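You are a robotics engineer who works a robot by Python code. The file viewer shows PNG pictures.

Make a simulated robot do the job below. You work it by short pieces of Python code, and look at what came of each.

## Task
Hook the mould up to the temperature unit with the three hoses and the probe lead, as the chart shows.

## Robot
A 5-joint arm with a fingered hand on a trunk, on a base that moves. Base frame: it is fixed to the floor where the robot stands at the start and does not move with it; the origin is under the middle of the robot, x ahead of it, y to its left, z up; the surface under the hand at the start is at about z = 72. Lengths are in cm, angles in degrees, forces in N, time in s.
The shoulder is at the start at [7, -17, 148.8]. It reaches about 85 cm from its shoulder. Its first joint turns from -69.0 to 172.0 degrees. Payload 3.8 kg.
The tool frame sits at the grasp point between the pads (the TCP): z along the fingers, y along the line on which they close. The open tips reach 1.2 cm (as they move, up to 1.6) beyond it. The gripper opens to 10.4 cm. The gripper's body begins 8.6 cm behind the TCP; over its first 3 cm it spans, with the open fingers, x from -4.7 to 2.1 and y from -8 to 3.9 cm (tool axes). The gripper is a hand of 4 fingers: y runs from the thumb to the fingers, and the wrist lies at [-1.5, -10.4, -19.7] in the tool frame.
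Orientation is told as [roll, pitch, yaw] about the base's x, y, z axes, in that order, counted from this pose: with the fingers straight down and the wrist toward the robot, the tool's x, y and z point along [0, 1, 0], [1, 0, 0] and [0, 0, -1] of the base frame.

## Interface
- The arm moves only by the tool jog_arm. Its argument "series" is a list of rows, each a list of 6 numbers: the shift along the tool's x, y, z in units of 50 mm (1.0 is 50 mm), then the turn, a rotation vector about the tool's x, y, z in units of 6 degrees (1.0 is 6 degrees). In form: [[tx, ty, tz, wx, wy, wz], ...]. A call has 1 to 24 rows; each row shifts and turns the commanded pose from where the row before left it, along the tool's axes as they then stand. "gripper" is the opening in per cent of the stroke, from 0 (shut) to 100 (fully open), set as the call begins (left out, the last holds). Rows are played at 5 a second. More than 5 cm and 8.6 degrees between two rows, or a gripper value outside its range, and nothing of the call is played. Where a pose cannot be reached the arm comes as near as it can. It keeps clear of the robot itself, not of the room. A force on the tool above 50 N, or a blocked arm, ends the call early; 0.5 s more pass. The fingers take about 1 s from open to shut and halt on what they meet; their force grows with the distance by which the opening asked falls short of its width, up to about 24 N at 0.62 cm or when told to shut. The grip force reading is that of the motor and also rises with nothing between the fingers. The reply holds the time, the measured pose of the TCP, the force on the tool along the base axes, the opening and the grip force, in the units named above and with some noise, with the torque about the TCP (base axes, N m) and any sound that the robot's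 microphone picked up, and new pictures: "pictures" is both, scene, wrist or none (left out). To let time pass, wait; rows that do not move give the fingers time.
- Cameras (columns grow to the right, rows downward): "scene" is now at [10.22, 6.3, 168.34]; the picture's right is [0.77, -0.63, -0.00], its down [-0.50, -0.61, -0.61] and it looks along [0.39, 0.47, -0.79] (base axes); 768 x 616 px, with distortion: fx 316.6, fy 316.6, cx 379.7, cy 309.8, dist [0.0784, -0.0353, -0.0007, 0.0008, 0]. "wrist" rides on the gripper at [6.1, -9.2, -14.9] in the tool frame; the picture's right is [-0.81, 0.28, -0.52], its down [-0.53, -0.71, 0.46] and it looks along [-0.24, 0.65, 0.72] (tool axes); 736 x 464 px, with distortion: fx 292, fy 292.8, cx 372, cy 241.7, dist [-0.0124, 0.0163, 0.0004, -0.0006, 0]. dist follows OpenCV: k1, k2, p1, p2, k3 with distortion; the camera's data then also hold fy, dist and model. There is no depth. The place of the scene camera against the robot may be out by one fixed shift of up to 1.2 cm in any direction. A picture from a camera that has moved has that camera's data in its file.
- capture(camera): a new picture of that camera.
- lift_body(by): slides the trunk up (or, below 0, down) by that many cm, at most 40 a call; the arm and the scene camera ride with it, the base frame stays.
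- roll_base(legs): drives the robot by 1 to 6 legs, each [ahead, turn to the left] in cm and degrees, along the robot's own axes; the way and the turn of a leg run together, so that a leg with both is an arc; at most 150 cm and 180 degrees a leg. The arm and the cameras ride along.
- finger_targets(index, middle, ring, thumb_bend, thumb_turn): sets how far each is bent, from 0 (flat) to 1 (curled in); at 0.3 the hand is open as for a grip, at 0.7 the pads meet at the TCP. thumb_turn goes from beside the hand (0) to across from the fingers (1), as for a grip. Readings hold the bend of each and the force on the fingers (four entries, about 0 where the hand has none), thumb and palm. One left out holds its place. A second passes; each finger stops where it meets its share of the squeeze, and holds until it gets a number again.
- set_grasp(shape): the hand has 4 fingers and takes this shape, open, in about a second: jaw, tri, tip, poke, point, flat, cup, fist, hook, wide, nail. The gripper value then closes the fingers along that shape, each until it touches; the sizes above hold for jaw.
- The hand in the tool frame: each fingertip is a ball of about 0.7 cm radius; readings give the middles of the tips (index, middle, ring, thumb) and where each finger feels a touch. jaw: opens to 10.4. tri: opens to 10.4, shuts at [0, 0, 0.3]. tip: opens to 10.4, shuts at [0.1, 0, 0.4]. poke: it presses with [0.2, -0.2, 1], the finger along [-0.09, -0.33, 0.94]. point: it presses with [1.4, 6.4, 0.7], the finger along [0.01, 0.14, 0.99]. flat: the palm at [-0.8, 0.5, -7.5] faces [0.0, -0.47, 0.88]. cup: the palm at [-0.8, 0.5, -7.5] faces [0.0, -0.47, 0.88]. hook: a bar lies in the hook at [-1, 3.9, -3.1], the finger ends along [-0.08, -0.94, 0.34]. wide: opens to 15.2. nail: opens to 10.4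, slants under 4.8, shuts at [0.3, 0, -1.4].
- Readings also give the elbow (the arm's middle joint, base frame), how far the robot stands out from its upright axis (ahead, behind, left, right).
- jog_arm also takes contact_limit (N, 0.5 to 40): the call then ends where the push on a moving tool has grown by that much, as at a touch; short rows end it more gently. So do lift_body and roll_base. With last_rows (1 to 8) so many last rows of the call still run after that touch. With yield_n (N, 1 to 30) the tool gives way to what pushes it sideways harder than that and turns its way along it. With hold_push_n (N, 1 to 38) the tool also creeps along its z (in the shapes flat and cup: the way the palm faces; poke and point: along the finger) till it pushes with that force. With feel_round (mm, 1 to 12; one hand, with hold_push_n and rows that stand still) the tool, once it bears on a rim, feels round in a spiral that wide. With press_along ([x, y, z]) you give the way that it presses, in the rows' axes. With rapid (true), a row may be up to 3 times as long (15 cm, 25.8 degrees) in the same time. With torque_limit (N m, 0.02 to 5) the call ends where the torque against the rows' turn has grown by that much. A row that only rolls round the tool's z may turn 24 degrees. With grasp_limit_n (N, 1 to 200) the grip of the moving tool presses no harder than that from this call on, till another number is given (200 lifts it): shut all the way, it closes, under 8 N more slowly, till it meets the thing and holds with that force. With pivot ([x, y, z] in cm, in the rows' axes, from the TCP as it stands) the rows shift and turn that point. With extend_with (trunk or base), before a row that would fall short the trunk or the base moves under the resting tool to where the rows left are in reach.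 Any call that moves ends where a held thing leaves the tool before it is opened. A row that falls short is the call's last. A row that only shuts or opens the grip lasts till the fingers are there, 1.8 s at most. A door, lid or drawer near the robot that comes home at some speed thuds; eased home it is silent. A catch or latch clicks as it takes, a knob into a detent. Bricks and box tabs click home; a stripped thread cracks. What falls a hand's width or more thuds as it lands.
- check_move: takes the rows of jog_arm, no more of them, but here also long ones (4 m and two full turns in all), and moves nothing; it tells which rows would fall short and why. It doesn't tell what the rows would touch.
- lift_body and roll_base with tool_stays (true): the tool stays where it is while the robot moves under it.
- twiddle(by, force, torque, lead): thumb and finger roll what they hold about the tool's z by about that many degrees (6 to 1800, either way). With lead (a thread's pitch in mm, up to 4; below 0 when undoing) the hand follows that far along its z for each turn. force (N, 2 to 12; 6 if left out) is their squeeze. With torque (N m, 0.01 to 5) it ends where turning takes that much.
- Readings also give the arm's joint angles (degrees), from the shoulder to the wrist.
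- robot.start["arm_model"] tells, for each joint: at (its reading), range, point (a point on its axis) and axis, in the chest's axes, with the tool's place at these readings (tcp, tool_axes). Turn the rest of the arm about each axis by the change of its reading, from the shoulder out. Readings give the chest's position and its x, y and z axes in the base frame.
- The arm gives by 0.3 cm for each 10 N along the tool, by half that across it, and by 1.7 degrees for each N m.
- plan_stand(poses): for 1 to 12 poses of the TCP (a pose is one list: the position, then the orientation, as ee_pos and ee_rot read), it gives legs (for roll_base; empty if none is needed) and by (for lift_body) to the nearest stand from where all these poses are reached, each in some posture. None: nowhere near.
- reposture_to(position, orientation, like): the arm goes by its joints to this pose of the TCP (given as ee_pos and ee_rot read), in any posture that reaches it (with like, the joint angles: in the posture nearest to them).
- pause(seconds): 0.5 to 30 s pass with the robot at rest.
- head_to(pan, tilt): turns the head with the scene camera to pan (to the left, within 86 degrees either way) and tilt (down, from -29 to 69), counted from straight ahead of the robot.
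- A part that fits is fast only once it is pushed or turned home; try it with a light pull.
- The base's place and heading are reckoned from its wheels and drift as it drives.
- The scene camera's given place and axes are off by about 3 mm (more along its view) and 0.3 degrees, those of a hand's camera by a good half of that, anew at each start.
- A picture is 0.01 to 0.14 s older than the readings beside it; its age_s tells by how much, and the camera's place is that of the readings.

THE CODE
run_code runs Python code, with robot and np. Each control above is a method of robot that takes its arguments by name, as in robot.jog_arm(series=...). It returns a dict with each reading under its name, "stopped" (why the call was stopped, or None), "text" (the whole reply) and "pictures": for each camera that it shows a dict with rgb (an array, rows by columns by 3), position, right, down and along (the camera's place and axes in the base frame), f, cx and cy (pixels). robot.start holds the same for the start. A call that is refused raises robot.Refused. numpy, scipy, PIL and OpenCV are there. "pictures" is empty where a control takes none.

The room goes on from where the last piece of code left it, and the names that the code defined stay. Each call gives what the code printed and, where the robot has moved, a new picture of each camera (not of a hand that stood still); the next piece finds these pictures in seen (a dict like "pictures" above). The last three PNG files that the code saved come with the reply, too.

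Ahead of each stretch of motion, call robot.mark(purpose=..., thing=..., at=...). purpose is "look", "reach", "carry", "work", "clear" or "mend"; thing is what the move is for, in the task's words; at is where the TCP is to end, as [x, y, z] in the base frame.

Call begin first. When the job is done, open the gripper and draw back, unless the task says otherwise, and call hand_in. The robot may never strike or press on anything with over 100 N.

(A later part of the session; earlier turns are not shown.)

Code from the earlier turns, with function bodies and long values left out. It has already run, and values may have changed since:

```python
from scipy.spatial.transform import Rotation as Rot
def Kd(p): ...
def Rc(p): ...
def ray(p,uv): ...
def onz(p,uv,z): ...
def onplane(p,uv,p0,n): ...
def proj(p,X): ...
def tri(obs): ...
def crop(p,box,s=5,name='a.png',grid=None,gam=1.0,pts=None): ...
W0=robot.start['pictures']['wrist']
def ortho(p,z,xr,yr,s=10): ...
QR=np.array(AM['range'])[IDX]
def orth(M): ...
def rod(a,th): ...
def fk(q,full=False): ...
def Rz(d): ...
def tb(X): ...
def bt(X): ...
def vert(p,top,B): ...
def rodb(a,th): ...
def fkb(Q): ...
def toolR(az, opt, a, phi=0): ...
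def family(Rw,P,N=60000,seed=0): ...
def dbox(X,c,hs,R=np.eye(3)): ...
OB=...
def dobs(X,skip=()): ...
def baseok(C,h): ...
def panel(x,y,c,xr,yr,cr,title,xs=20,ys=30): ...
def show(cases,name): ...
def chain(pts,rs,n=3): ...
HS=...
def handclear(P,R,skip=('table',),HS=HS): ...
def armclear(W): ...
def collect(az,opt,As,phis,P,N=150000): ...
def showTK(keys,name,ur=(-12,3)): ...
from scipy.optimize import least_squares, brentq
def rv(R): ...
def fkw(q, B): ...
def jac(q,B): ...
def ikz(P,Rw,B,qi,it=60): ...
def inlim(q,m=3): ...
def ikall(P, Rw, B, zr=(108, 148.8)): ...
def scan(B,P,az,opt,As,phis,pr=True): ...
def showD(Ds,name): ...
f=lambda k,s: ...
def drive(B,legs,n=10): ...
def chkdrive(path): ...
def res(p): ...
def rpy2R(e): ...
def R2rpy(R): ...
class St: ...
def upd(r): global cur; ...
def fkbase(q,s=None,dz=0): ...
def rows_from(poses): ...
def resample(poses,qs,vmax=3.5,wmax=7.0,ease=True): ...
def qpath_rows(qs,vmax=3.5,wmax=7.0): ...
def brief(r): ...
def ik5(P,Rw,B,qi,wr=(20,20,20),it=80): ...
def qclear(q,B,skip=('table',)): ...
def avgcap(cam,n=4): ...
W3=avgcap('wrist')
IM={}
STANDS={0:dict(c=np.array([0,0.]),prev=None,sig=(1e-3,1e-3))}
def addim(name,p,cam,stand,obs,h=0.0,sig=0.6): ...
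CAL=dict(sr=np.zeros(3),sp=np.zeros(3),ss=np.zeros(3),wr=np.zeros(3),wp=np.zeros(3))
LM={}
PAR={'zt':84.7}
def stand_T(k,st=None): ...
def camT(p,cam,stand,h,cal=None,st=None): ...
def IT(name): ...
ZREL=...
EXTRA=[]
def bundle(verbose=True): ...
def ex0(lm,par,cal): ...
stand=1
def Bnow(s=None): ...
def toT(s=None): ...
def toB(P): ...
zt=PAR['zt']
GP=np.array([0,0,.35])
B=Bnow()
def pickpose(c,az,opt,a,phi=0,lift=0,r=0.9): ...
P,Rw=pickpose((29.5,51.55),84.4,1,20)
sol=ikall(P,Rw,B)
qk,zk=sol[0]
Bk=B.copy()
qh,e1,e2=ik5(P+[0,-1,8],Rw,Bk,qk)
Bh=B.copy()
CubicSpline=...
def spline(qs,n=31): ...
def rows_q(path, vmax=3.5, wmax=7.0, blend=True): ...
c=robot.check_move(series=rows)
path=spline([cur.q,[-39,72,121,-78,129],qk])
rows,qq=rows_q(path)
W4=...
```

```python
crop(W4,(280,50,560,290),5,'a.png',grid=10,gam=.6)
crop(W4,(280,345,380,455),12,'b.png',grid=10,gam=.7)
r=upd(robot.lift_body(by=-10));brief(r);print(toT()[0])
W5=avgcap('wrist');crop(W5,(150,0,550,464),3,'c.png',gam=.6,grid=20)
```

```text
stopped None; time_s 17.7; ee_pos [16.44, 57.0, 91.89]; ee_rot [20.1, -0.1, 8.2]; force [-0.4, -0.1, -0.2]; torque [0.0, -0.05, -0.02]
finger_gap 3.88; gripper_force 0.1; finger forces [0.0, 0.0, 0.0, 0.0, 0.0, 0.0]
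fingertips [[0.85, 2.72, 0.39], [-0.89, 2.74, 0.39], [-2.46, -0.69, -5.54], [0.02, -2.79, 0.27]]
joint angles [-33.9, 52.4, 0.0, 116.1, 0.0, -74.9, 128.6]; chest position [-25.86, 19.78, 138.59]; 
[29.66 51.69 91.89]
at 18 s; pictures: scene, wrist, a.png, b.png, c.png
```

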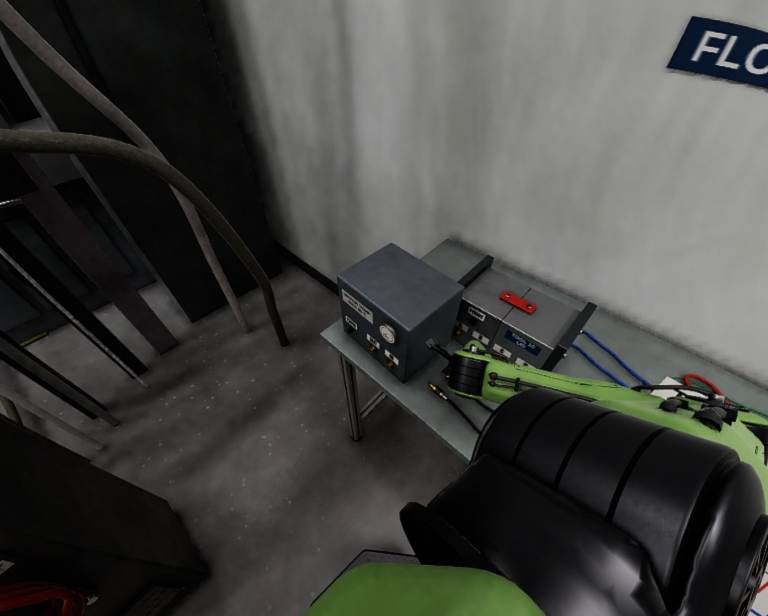

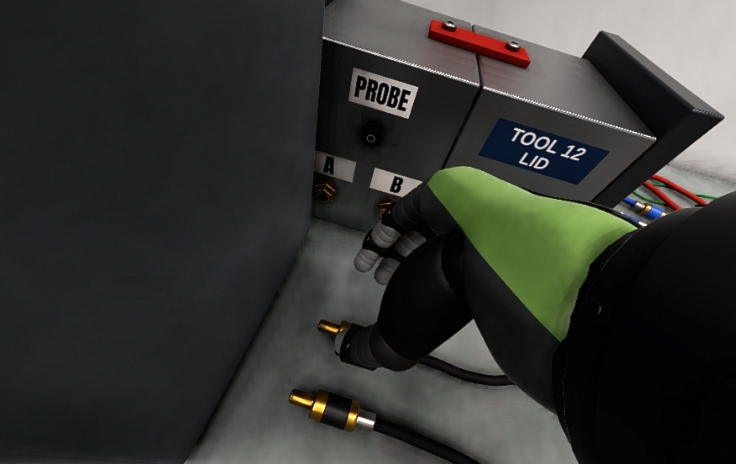

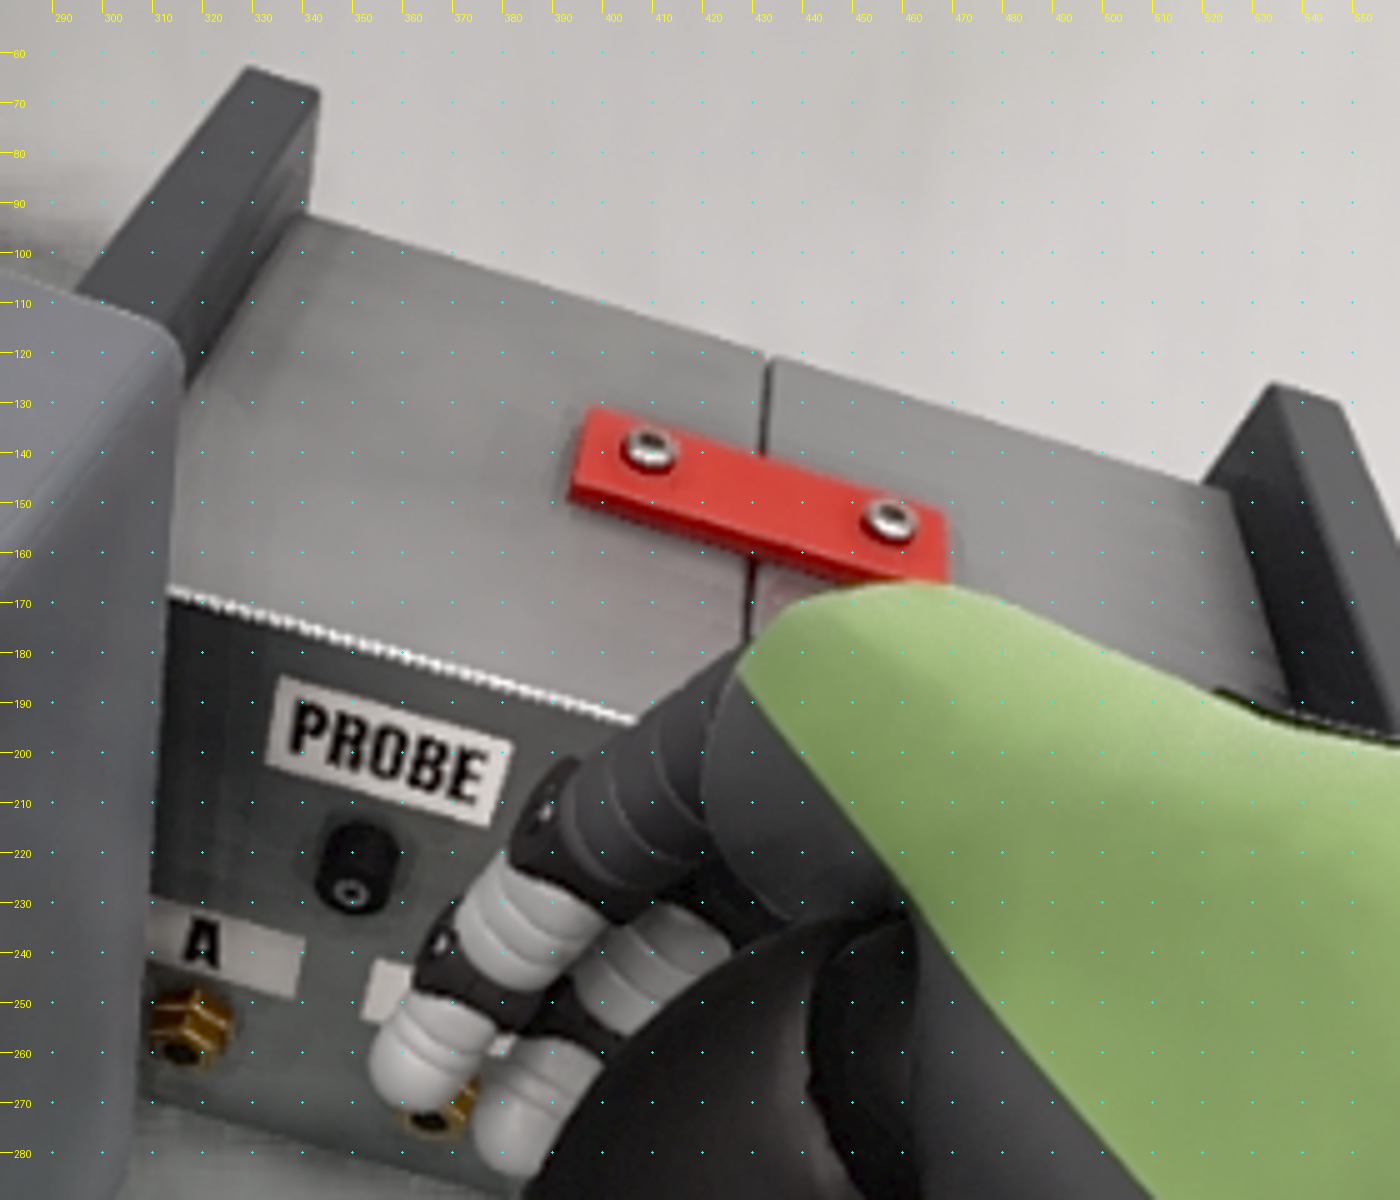

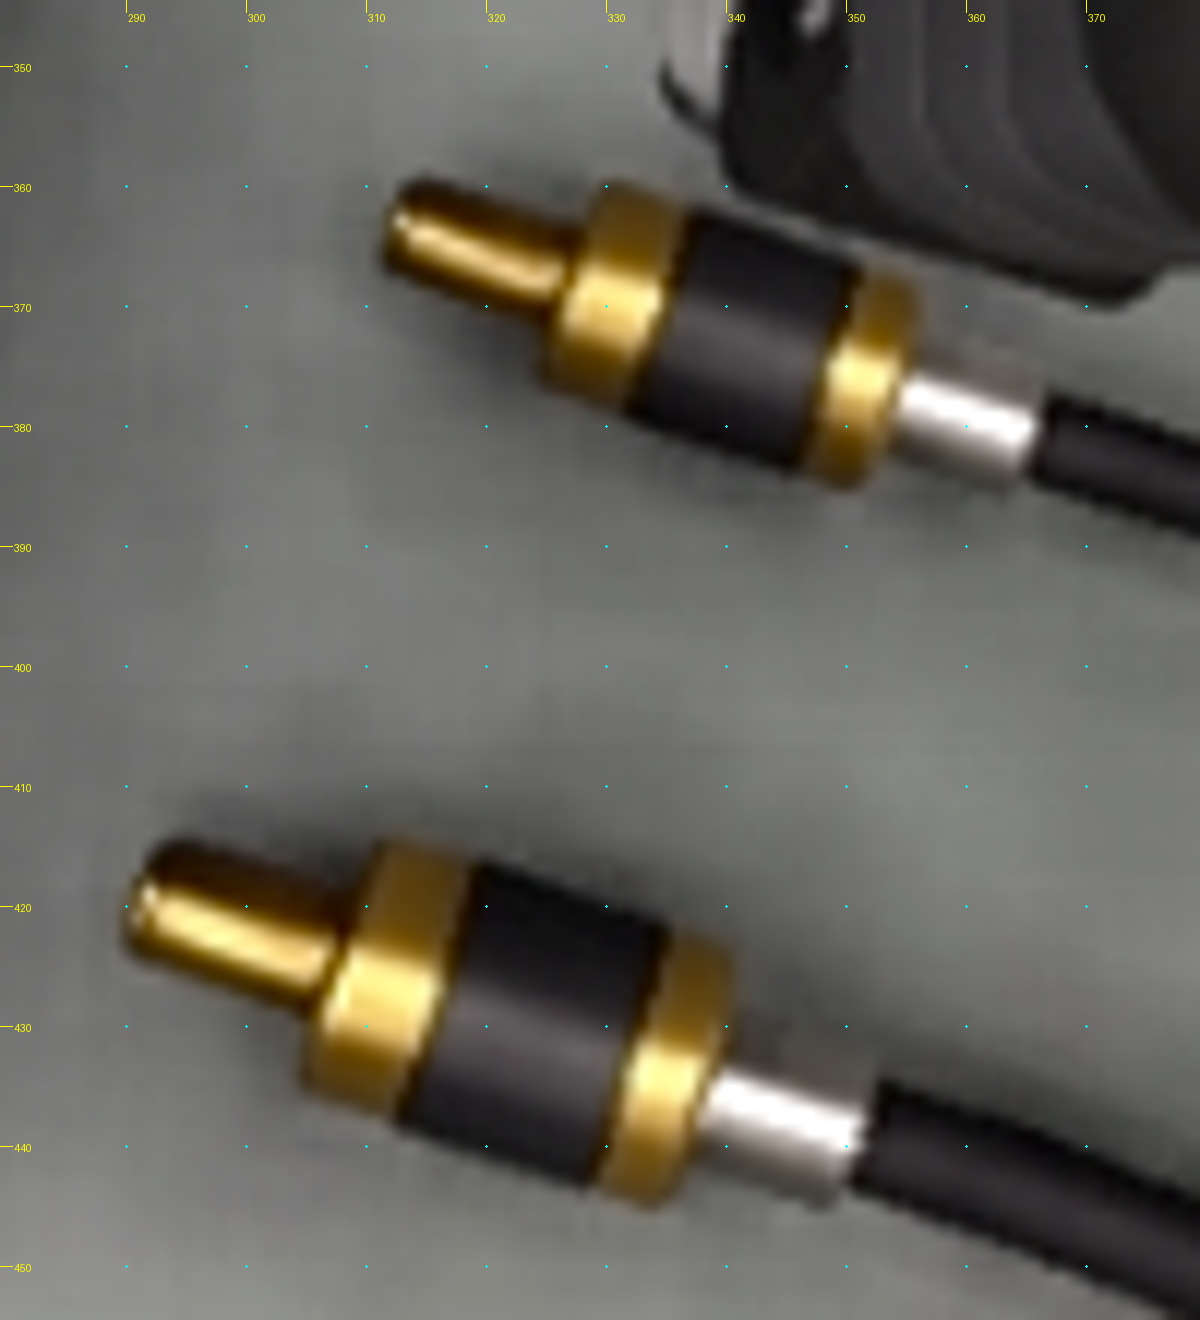

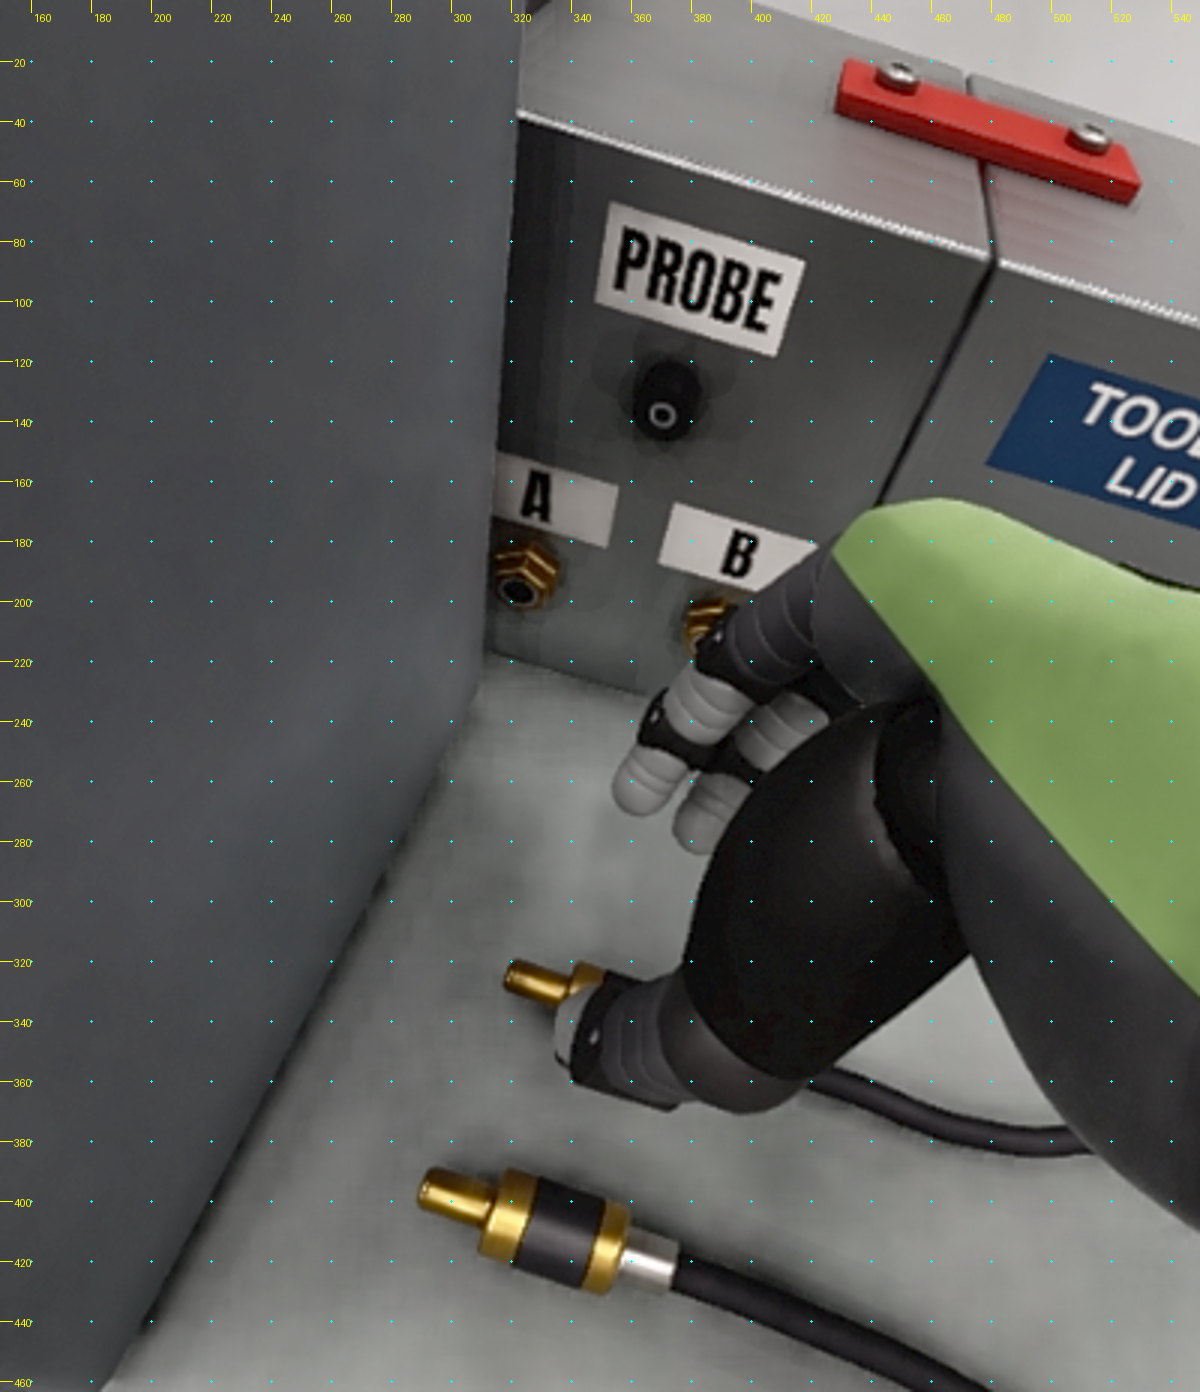

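```python
crop(W5,(300,10,540,240),6,'a.png',gam=.55,grid=10)
crop(W5,(280,310,400,440),10,'b.png',gam=.7,grid=10)
crop(W5,(460,20,736,240),5,'c.png',gam=.7,grid=10)
```

```text
at 18 s; pictures: a.png, b.png, c.png
```

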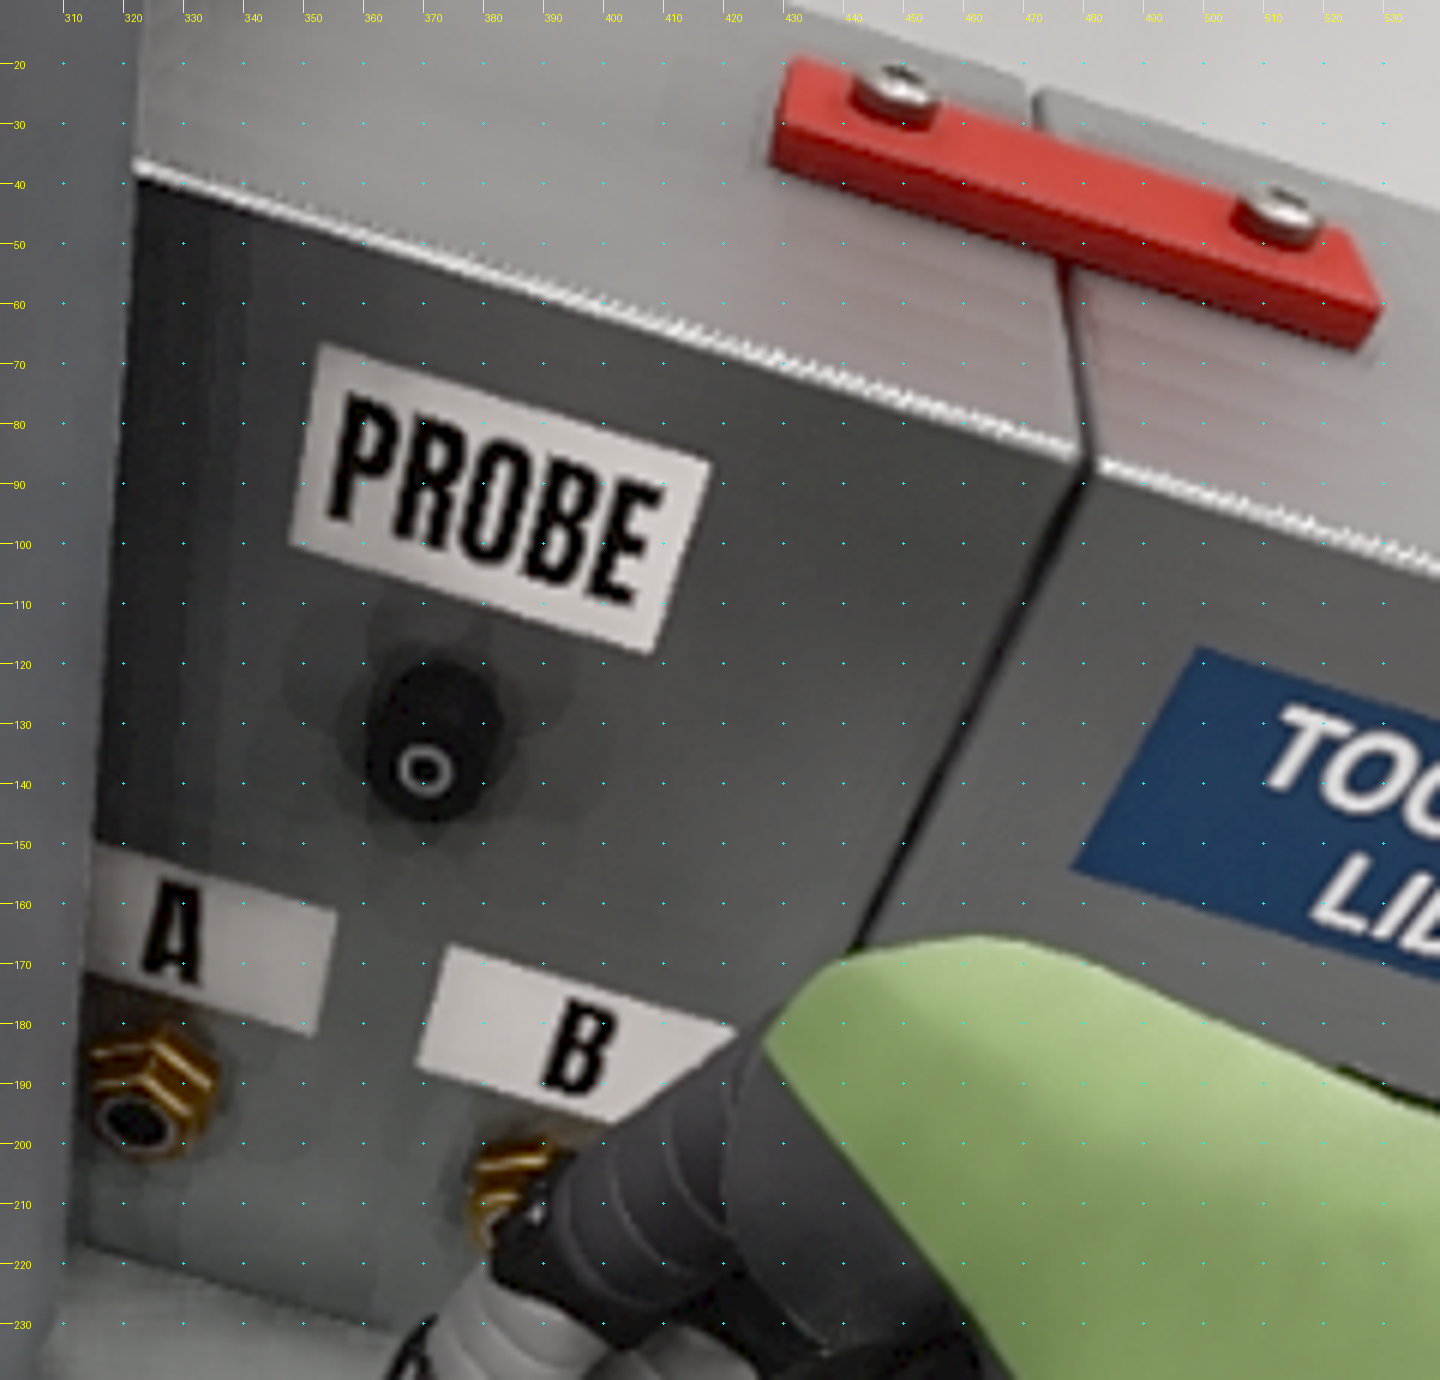

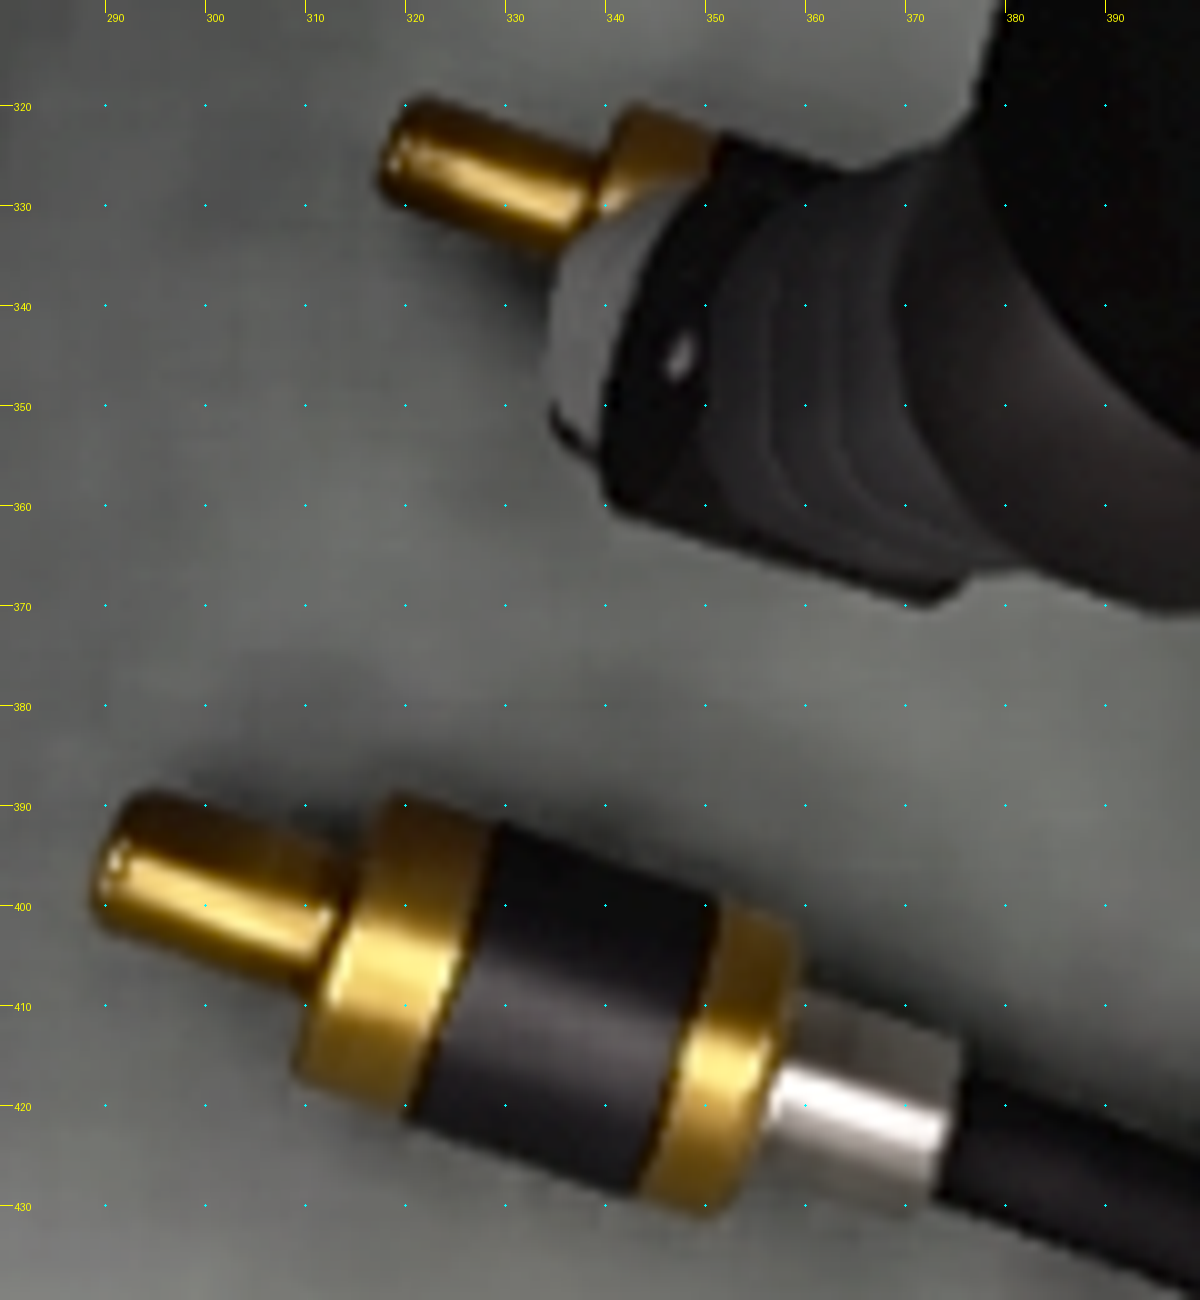

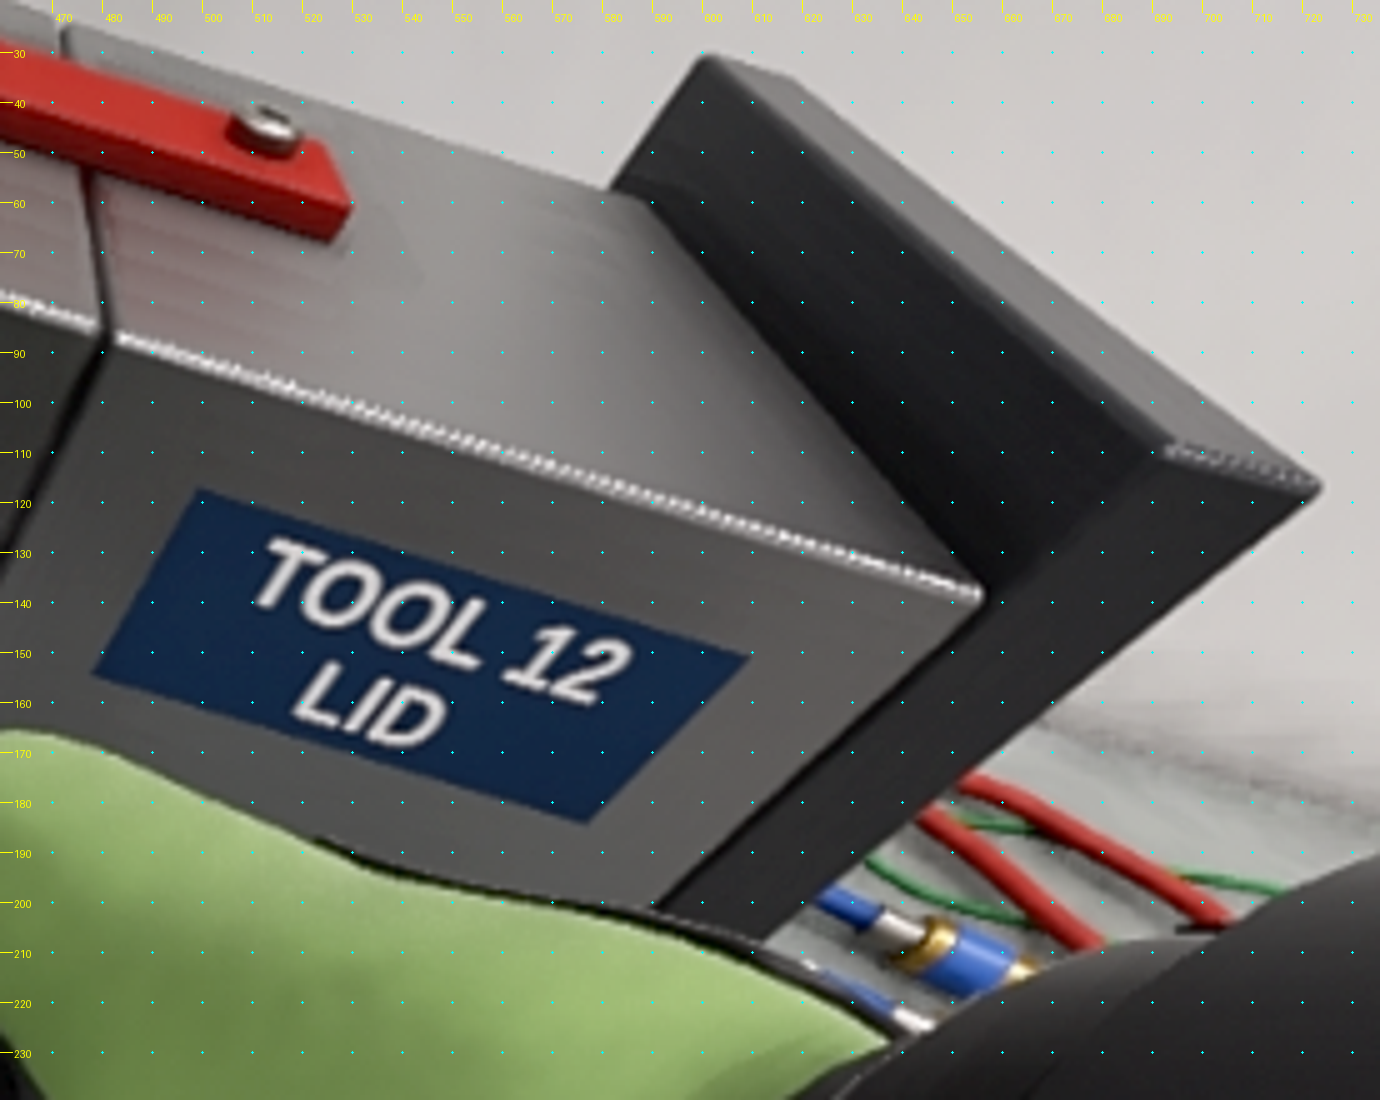

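```python
addim('W4',W4,'wrist',1,dict(s1=(409.5,139.5),s2=(457.4,153.8),seamB=(433.3,120.8),mTBR=(547.3,130),pTL=(335.3,184.3),pTR=(382.3,198),pBR=(377.2,215),pBL=(332.3,202),hP=(349.6,227.7),hA=(315.7,259.4),aTR=(340.3,237.2),aBR=(338.5,249.5),bTL=(354,241.3),bBL=(351.5,253.2),k2t=(312.4,363.2),k2f=(327.2,367.8),k2r=(352.8,376.5),k2e=(365.3,380.5),k1t=(291.3,418.8),k1f=(307.7,424.7),k1r=(337.5,434.5),k1e=(351.5,438.8)))
addim('W5',W5,'wrist',1,dict(s1=(448.8,25.3),s2=(512.5,45.5),seamB=(472.3,24.3),seamF=(480.6,86),mTFR=(724,116),mTBR=(618,35.3),pTL=(352.7,66.3),pTR=(418,86.3),pBR=(408.3,118.8),pBL=(347.5,100),hP=(370.4,137.6),hA=(321.8,196.7),aTR=(355.8,161.3),aBR=(352,182.2),bTL=(374.3,166.6),bBL=(368.5,187),tTL=(499,116.8),tTR=(609.7,151),tBR=(577,184.3),tBL=(477.7,154.2),k2t=(318.7,323.7),k1t=(290.5,394.7),k1f=(313.3,402.7),k1r=(355.5,416.5),k1e=(374,422.3)))
for k in ('k1f','k1r','k2f','k2r'): ZREL[k]=(.9,.1)
IM['S3']['obs'].update(tTL=(494.5,353.3),tTR=(524.3,372),tBR=(520.8,377.7),tBL=(491.3,359))
PAR.update(uf=41.1,kf=0.0)
FACE=['pTL','pTR','pBR','pBL','aTR','aBR','bTL','bBL','tTL','tTR','tBR','tBL']
def ex1(lm,par,cal):
    e=[(lm[k][0]-par['uf']-par['kf']*(lm[k][1]-48))/.02 for k in FACE if k in lm]
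    for a,b in (('pTL','pTR'),('pBL','pBR'),('aTR','bTL'),('aBR','bBL'),('tTL','tTR'),('tBL','tBR')): e.append((lm[a][2]-lm[b][2])/.03)
    for a,b in (('pTL','pBL'),('pTR','pBR'),('tTL','tBL'),('tTR','tBR')): e.append((lm[a][1]-lm[b][1])/.03)
    return e
EXTRA.append(ex1)
bundle()
for k,v in LM.items(): print(k,v,end='; ')
zt=PAR['zt']
p=IT('W5');
print('\nplug dia',[np.linalg.norm(onz(p,a,LM['k1f'][2])-onz(p,b,LM['k1f'][2])) for a,b in[((329.3,391.5),(320.5,421.7))]], 'px',np.hypot(8.8,30.2)*((LM['k1f']-p['position'])@p['along'])/292.4,'pin',np.hypot(4.5,15)*((LM['k1t']-p['position'])@p['along'])/292.4)
print('wall foot',[onz(p,v,zt) for v in [(183,463),(230,385),(277,293),(305,240)]])
for nm,vs in (('W5',[(323,5),(319,100),(312,190)]),('W4',[(315.5,125),(310.5,200),(306.5,270)])):
    print(nm,[onplane(IT(nm),v,[38.5,0,0],np.array([1,0,0.])) for v in vs])
s=W5['st'];Rs,ts=stand_T(1);print([proj(p,Rs@(s.P+s.R@t)+ts) for t in s.tips])
```

```text
CAL {'sr': array([0.02, 0.25, 0.06]), 'sp': array([0.03, 0.15, 0.27]), 'ss': array([ 0.43, -0.55, -0.46]), 'wr': array([-0.02,  0.73, -0.25]), 'wp': array([-0.27, -0.31,  0.12])} 
ST {0: array([ 0.,  0., -0.]), 1: array([-0.06, -0.51, -0.12])} 
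PAR {'zt': 85.7753276842002, 'uf': 40.95690776119653, 'kf': -0.006052545832526123}
S0 rms 0.26 mTBR [-0.41 -0.7 ]
S1 rms 0.28 uTFR [ 0.9  -0.25]
S2 rms 0.41 u2t [ 0.02 -0.95]
W0 rms 0.40 g2t [-0.77  0.1 ]
S3 rms 0.30 uTFR [-0.12  0.76]
W3 rms 1.33 seamB [-2.87 -1.14]
W4 rms 0.39 mTBR [1.24 0.15]
W5 rms 0.29 pBR [-0.76 -0.2 ]
bA [40.47 56.63 90.24]; bB [40.45 50.71 90.23]; bC [40.42 44.75 90.23]; bD [40.43 38.82 90.23]; bIN [19.68 62.76 91.82]; bOUT [20.07 69.2  91.82]; bmP [40.22 53.78 97.42]; buP [20.46 77.64 91.66]; cBL [23.6  20.93 86.5 ]; cBR [ 23.09 -20.09  87.75]; cTL [ 38.5   21.01 112.01]; cTR [ 37.86 -20.24 112.8 ]; g1t [ 72.95 -22.53  86.32]; g2t [ 67.86 -23.02  86.28]; k1e [24.33 48.39 86.74]; k1t [24.71 54.06 86.65]; k2e [29.4  48.1  86.68]; k2t [29.77 53.72 86.65]; mBFR [41.07 34.05 85.78]; mTBR [ 57.64  34.06 104.  ]; mTFR [ 41.06  34.06 103.93]; s1 [ 48.38  50.47 102.62]; s2 [ 48.38  45.31 102.68]; seamB [ 55.66  47.81 101.8 ]; seamF [ 41.15  47.87 101.67]; tabBL [79.82 86.39 85.78]; tabBR [ 79.67 -33.74  85.78]; tabFL [16.68 86.65 85.75]; u1t [53.7  10.47 86.7 ]; u2t [58.51  8.7  86.7 ]; uBFR [20.31 58.8  86.3 ]; uTBL [ 39.94  80.88 107.81]; uTBR [ 38.58  57.66 107.84]; uTFL [ 21.62  82.06 107.84]; uTFR [ 20.28  58.76 107.82]; aBR [40.92 54.5  91.43]; aTR [40.92 54.57 93.64]; bBL [40.93 52.98 91.43]; bTL [40.93 53.01 93.64]; hA [40.08 56.79 89.52]; hP [39.86 53.81 96.71]; k1f [24.58 52.51 86.68]; k1r [24.4  49.66 86.68]; k2f [29.68 52.17 86.68]; k2r [29.49 49.43 86.68]; pBL [40.91 56.03 98.34]; pBR [40.94 51.61 98.34]; pTL [ 40.91  56.03 100.55]; pTR [ 40.94  51.63 100.56]; tBL [40.97 45.84 97.4 ]; tBR [41.02 37.81 97.41]; tTL [ 40.97  45.84 100.33]; tTR [ 41.02  37.81 100.35]; 
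plug dia [1.7718571600450708] px 2.0184051738242847 pin 1.0057306668618127
wall foot [array([20.38, 58.57, 85.78]), array([24.56, 58.04, 85.78]), array([31.7 , 57.72, 85.78]), array([37.69, 57.37, 85.78])]
W5 [array([ 38.5 ,  57.58, 103.71]), array([38.5 , 57.38, 98.94]), array([38.5 , 57.32, 91.44])]
W4 [array([ 38.5 ,  57.63, 107.15]), array([ 38.5 ,  57.56, 100.22]), array([38.5 , 57.38, 89.3 ])]
[array([366.67, 267.59]), array([386.94, 280.23]), array([464.28, 308.44]), array([352.24, 349.58])]
at 18 s; pictures: none, as the robot has not moved
```

```python
IM['W3']['obs']={}
def camtool(p,s):
    R=s.R.T@Rc(p);o=s.R.T@(np.array(p['position'])-s.P);return o,R
for p in (W3,W4,W5):
    o,R=camtool(p,p['st']);print(o,R.T.round(4).tolist())
WO,WR=camtool(W5,W5['st'])
def wcam(cal=None):
    cal=cal or CAL;q=dict(W5);R=WR@Rot.from_rotvec(np.radians(cal['wr'])).as_matrix();q.update(position=WO+WR@cal['wp'],right=R[:,0],down=R[:,1],along=R[:,2]);return q
z0={k:np.zeros(3) for k in CAL}
print(proj(wcam(z0),cur.tips),proj(wcam(z0),W0 and np.array(robot.start['fingertips'])))
crop(W5,(340,235,410,300),14,'a.png',gam=.7,grid=10,pts=proj(wcam(z0),cur.tips))
for k in ('k1f','k1r','k2f','k2r','k1t','k2t','k1e','k2e','u1t','u2t'): ZREL[k]=(1.0,.1)
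bundle()
for k in ('hA','hP','k1t','k1f','k1r','k1e','k2t','k2f','k2r','k2e','uTBR','uTFR','bA','bD'): print(k,LM[k],end='; ')
```

```text
[  5.99  -8.99 -14.9 ] [[-0.8103, 0.275, -0.5175], [-0.5322, -0.7149, 0.4536], [-0.2452, 0.643, 0.7256]]
[  6.41  -9.14 -15.  ] [[-0.8111, 0.2766, -0.5154], [-0.5325, -0.7136, 0.4551], [-0.242, 0.6436, 0.7261]]
[  6.2   -9.11 -14.93] [[-0.8102, 0.274, -0.5182], [-0.5333, -0.7114, 0.4576], [-0.2433, 0.6471, 0.7225]]
[[366.65 262.93]
 [386.95 275.55]
 [462.51 301.44]
 [351.88 343.36]] [[382.54 232.81]
 [398.92 244.87]
 [420.24 254.27]
 [331.85 401.15]]
CAL {'sr': array([-0.02,  0.18, -0.  ]), 'sp': array([0.03, 0.14, 0.31]), 'ss': array([ 0.42, -0.65, -0.42]), 'wr': array([-0.06,  0.7 , -0.35]), 'wp': array([-0.26, -0.39, -0.02])} 
ST {0: array([ 0., -0., -0.]), 1: array([-0.19, -0.71, -0.1 ])} 
PAR {'zt': 85.8923619552192, 'uf': 40.76236461786608, 'kf': -0.00820562178304054}
S0 rms 0.25 mTBR [-0.43 -0.74]
S1 rms 0.29 mTBR [ 0.28 -0.92]
S2 rms 0.39 u2t [ 0.02 -0.9 ]
W0 rms 0.37 g2t [-0.69  0.08]
S3 rms 0.29 uTFR [-0.11  0.74]
W4 rms 0.34 mTBR [1.09 0.22]
W5 rms 0.30 seamB [-0.88 -0.02]
hA [39.85 56.63 89.68]; hP [39.65 53.65 96.85]; k1t [24.5  53.87 86.88]; k1f [24.37 52.32 86.89]; k1r [24.21 49.48 86.9 ]; k1e [24.14 48.21 86.92]; k2t [29.55 53.53 86.87]; k2f [29.46 51.99 86.89]; k2r [29.28 49.25 86.89]; k2e [29.2  47.92 86.89]; uTBR [ 38.35  57.47 107.99]; uTFR [ 20.1   58.54 107.97]; bA [40.24 56.45 90.42]; bD [40.24 38.69 90.42];
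at 18 s; pictures: a.png
```

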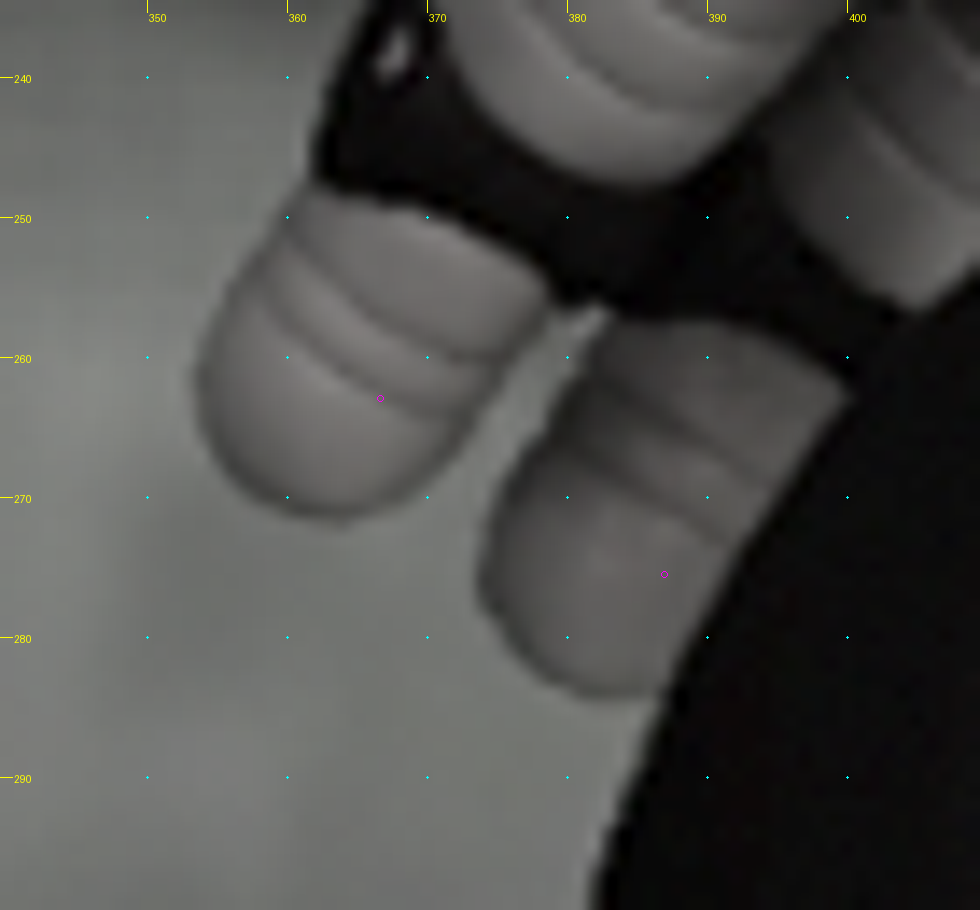

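```python
s0=St(robot.start);WO,WR=camtool(W0,s0);print(WO,WR.T.round(4).tolist())
def settle(cam='wrist',n=3):
    last=None
    for i in range(12):
        p=robot.capture(camera=cam)['pictures'][cam]
        if last is not None and np.linalg.norm(p['position']-last['position'])<0.025: break
        last=p
    p=avgcap(cam,n);p['nwait']=i
    if cam=='wrist':
        R=Rc(p)@WR.T;P=p['position']-R@WO;p['P']=P;p['R']=R
        p['dP']=P-cur.P;cur.P=P;cur.R=R
    return p
W5b=settle();print(W5b['position'],W5['position'],W5b['dP'],W5b['nwait'],np.abs(W5b['rgb'].astype(float)-W5['rgb']).mean())
print(proj(wcam(z0),cur.tips))
TIPOBS=[((0.85,2.72,0.39),(362.7,262.2)),((-0.89,2.74,0.39),(383,275.2))]
EXTRA.append(lambda lm,par,cal:[(proj(wcam(cal),a)-np.array(b))/.8 for a,b in TIPOBS])
STANDS[2]=dict(c=cur.C[:2].copy(),prev=1,sig=(.15,.15));STANDS[3]=dict(c=cur.C[:2].copy(),prev=2,sig=(.1,.1))
IM['W4']['stand']=2;IM['W5']['stand']=3;stand=3
bundle()
for k in ('hA','hP','k1t','k1f','k1r','k1e','k2t','k2f','k2r','k2e','uTBR','uTFR','bA','bD'): print(k,LM[k],end='; ')
print(toT())
```

```text
[  6.14  -9.18 -14.98] [[-0.8118, 0.2745, -0.5154], [-0.5309, -0.7146, 0.4556], [-0.2433, 0.6434, 0.7258]]
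[  7.3   56.38 108.03] [  7.3   56.38 108.03] [0.15 0.07 0.03] 1 2.465383519177911
[[366.79 260.68]
 [387.06 273.23]
 [462.01 298.43]
 [352.11 340.45]]
CAL {'sr': array([0.03, 0.18, 0.03]), 'sp': array([0.08, 0.14, 0.28]), 'ss': array([ 0.27, -0.3 , -0.4 ]), 'wr': array([-0.02, -0.01,  0.02]), 'wp': array([ 0.26, -0.14, -0.14])} 
ST {0: array([-0.,  0., -0.]), 1: array([ 0.06, -0.14, -0.06]), 2: array([ 0.11, -0.06, -0.08]), 3: array([0.11, 0.03, 0.02])} 
PAR {'zt': 85.6943811586411, 'uf': 40.84257341615566, 'kf': -0.0012306282834025118}
S0 rms 0.24 seamF [-0.52  0.57]
S1 rms 0.27 uTFR [ 0.89 -0.24]
S2 rms 0.36 u2t [-0.05 -0.85]
W0 rms 0.32 g2t [-0.49  0.3 ]
S3 rms 0.25 uTFR [-0.13  0.69]
W4 rms 0.18 mTBR [ 0.59 -0.15]
W5 rms 0.16 mTBR [-0.05  0.56]
hA [39.91 57.23 89.69]; hP [39.73 54.15 96.85]; k1t [24.57 54.45 86.67]; k1f [24.44 52.89 86.69]; k1r [24.28 50.02 86.7 ]; k1e [24.21 48.75 86.72]; k2t [29.66 54.13 86.67]; k2f [29.57 52.55 86.69]; k2r [29.38 49.79 86.69]; k2e [29.29 48.46 86.69]; uTBR [ 38.46  58.04 107.84]; uTFR [ 20.14  59.12 107.82]; bA [40.37 57.04 90.18]; bD [40.36 39.2  90.17]; (array([29.74, 51.56, 91.92]), array([[ 0.09,  1.  ,  0.04],
       [ 0.94, -0.1 ,  0.34],
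       [ 0.34,  0.01, -0.94]]))
at 18 s; pictures: none, as the robot has not moved
```

```python
zt=PAR['zt']
def line_rows(P1,R1,n=None,start=None,vmax=2.5,wmax=6):
    P0,R0=start or toT()
    w=rv(R0.T@R1)
    n=n or max(1,int(np.ceil(max(np.linalg.norm(P1-P0)/vmax,np.degrees(np.linalg.norm(w))/wmax))))
    return rows_from([(P0+(P1-P0)*t,R0@Rot.from_rotvec(w*t).as_matrix()) for t in np.linspace(0,1,n+1)])
P,Rw=pickpose((29.47,51.15),85.5,1,20,r=1.0)
print(P,ikall(P,Rw,Bnow()),Bnow(),cur.q)
rows=line_rows(P+[0,0,.3],Rw,4);print(rows)
print(robot.check_move(series=rows)['text'])
```

```text
[29.46 51.03 87.1 ] [(array([-35.2 ,  53.19, 116.24, -73.62, 129.22]), 134.01056847765759)] [-20.33  25.37 138.59  82.98] [-33.9  52.4 116.1 -74.9 128.6]
[[-0.10315, -0.01271, 0.20272, 0.02843, 0.00073, -0.03187], [-0.10313, -0.01245, 0.20275, 0.02843, 0.00073, -0.03187], [-0.1031, -0.01219, 0.20278, 0.02843, 0.00073, -0.03187], [-0.10308, -0.01193, 0.20281, 0.02843, 0.00073, -0.03187]]
would fall short: row 2, 4 (row 2: the arm can't take that pose from this posture; short by 1.3 cm and 1.0 degrees; the last pose is in reach with the trunk moved by -5.0 cm; with extend_with the robot looks for a place from which the rows are in reach)
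fingertips at the last pose, as now bent (base frame): [[18.8, 57.8, 87.2], [19.1, 56.1, 86.6], [16.3, 52.1, 91.6], [13.5, 56.1, 87.0]]
at 18 s; pictures: scene, wrist
```

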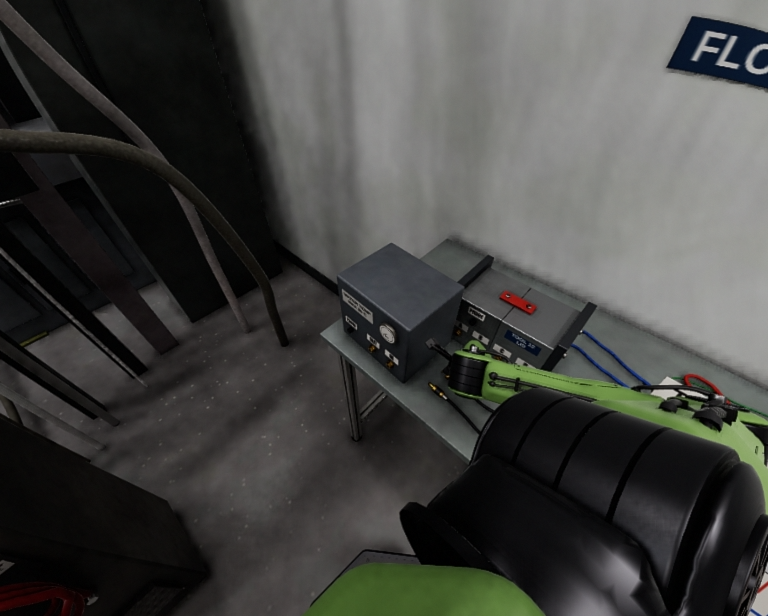

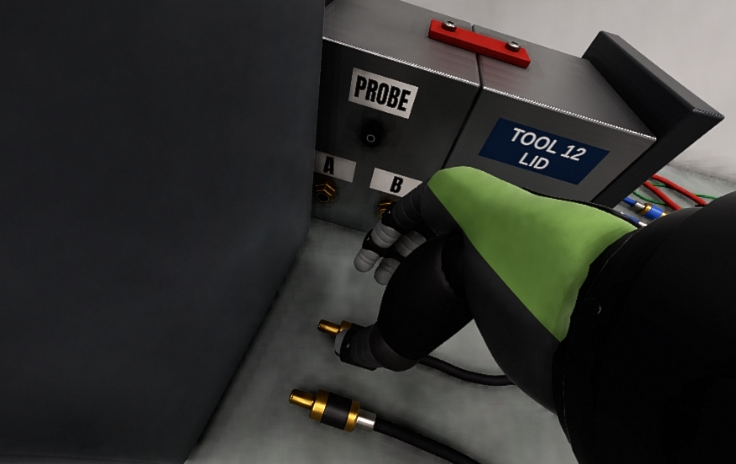

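```python
def model(q,dz=0):
    # FK in the table frame, tied to the present measured pose
    B=Bnow();p0,R0=fkw(cur.q,B)[:2];Pm,Rm=toT();p,R=fkw(q,B)[:2]
    return p+(Pm-p0)+[0,0,dz],(Rm@R0.T)@R
def solve(Pt,Rw,qi=None,wr=(20,20,20),pt=np.zeros(3),dz=0,Wm=None):
    # point pt (tool frame) exactly at Pt; orientation as near as can be
    B=Bnow();p0,R0=fkw(cur.q,B)[:2];Pm,Rm=toT();dP=Pm-p0+[0,0,dz];dR=Rm@R0.T
    Wm=Rw@np.diag(wr)@Rw.T if Wm is None else Wm
    def f(q):
        p,R=fkw(q,B)[:2];R=dR@R;return np.r_[30*(p+dP+R@pt-Pt),Wm@rv(R@Rw.T)]
    qi=cur.q if qi is None else qi
    s=least_squares(f,np.clip(qi,QR[:,0]+1.01,QR[:,1]-1.01),bounds=(QR[:,0]+1,QR[:,1]-1));p,R=model(s.x,dz)
    return s.x,np.linalg.norm(p+R@pt-Pt),np.degrees(rv(R@Rw.T))
dz=-4.75
q1,e1,e2=solve(P,Rw,dz=dz);print(q1,e1,e2)
rows,qq=rows_q(np.linspace(cur.q,q1,3));print(rows)
r=upd(robot.jog_arm(series=rows));brief(r);w=settle();print(toT()[0],w['dP'],w['nwait'])
dz=P[2]-toT()[0][2];print(dz)
r=upd(robot.lift_body(by=round(dz,2),contact_limit=3));brief(r);W6=settle();print(toT()[0],W6['dP'],W6['nwait'],P)
crop(W6,(250,200,450,400),6,'a.png',gam=.7,grid=10)
```

```text
[-35.82  53.53 116.76 -73.61 129.9 ] 6.13996013737713e-06 [ 0.02 -0.04 -0.  ]
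[[-0.10843, -0.04495, -0.02549, 0.10801, 0.00627, -0.1295]]
stopped None; time_s 18.6; ee_pos [16.23, 56.48, 91.77]; ee_rot [20.2, 0.3, 9.0]; force [-0.1, -0.5, -0.6]; torque [-0.01, 0.01, 0.02]
finger_gap 3.88; gripper_force 0.0; finger forces [0.0, 0.1, 0.0, 0.1, 0.0, 0.0]
fingertips [[0.85, 2.72, 0.39], [-0.89, 2.74, 0.39], [-2.46, -0.69, -5.54], [0.02, -2.79, 0.27]]
joint angles [-35.9, 53.4, 0.0, 116.8, 0.0, -73.7, 130.1]; chest position [-25.83, 19.82, 138.59]; 
  >> joints allow a turn about the tool's z of: [0.0, 0.0]
[29.48 51.04 91.75] [ 0.23  0.02 -0.02] 1
-4.652780324117117
stopped None; time_s 21.9; ee_pos [16.39, 56.47, 87.13]; ee_rot [20.0, 0.4, 9.0]; force [-0.4, 0.7, -0.2]; torque [-0.03, 0.03, 0.0]
finger_gap 3.88; gripper_force 0.1; finger forces [0.1, 0.1, 0.0, 0.0, 0.0, 0.0]
fingertips [[0.85, 2.72, 0.39], [-0.89, 2.74, 0.39], [-2.46, -0.69, -5.54], [0.02, -2.79, 0.27]]
joint angles [-35.5, 52.8, 0.0, 115.9, 0.0, -73.0, 129.4]; chest position [-25.87, 20.02, 134.32]; 
[29.55 50.94 87.06] [ 0.16 -0.05 -0.07] 1 [29.46 51.03 87.1 ]
at 22 s; pictures: scene, wrist, a.png
```

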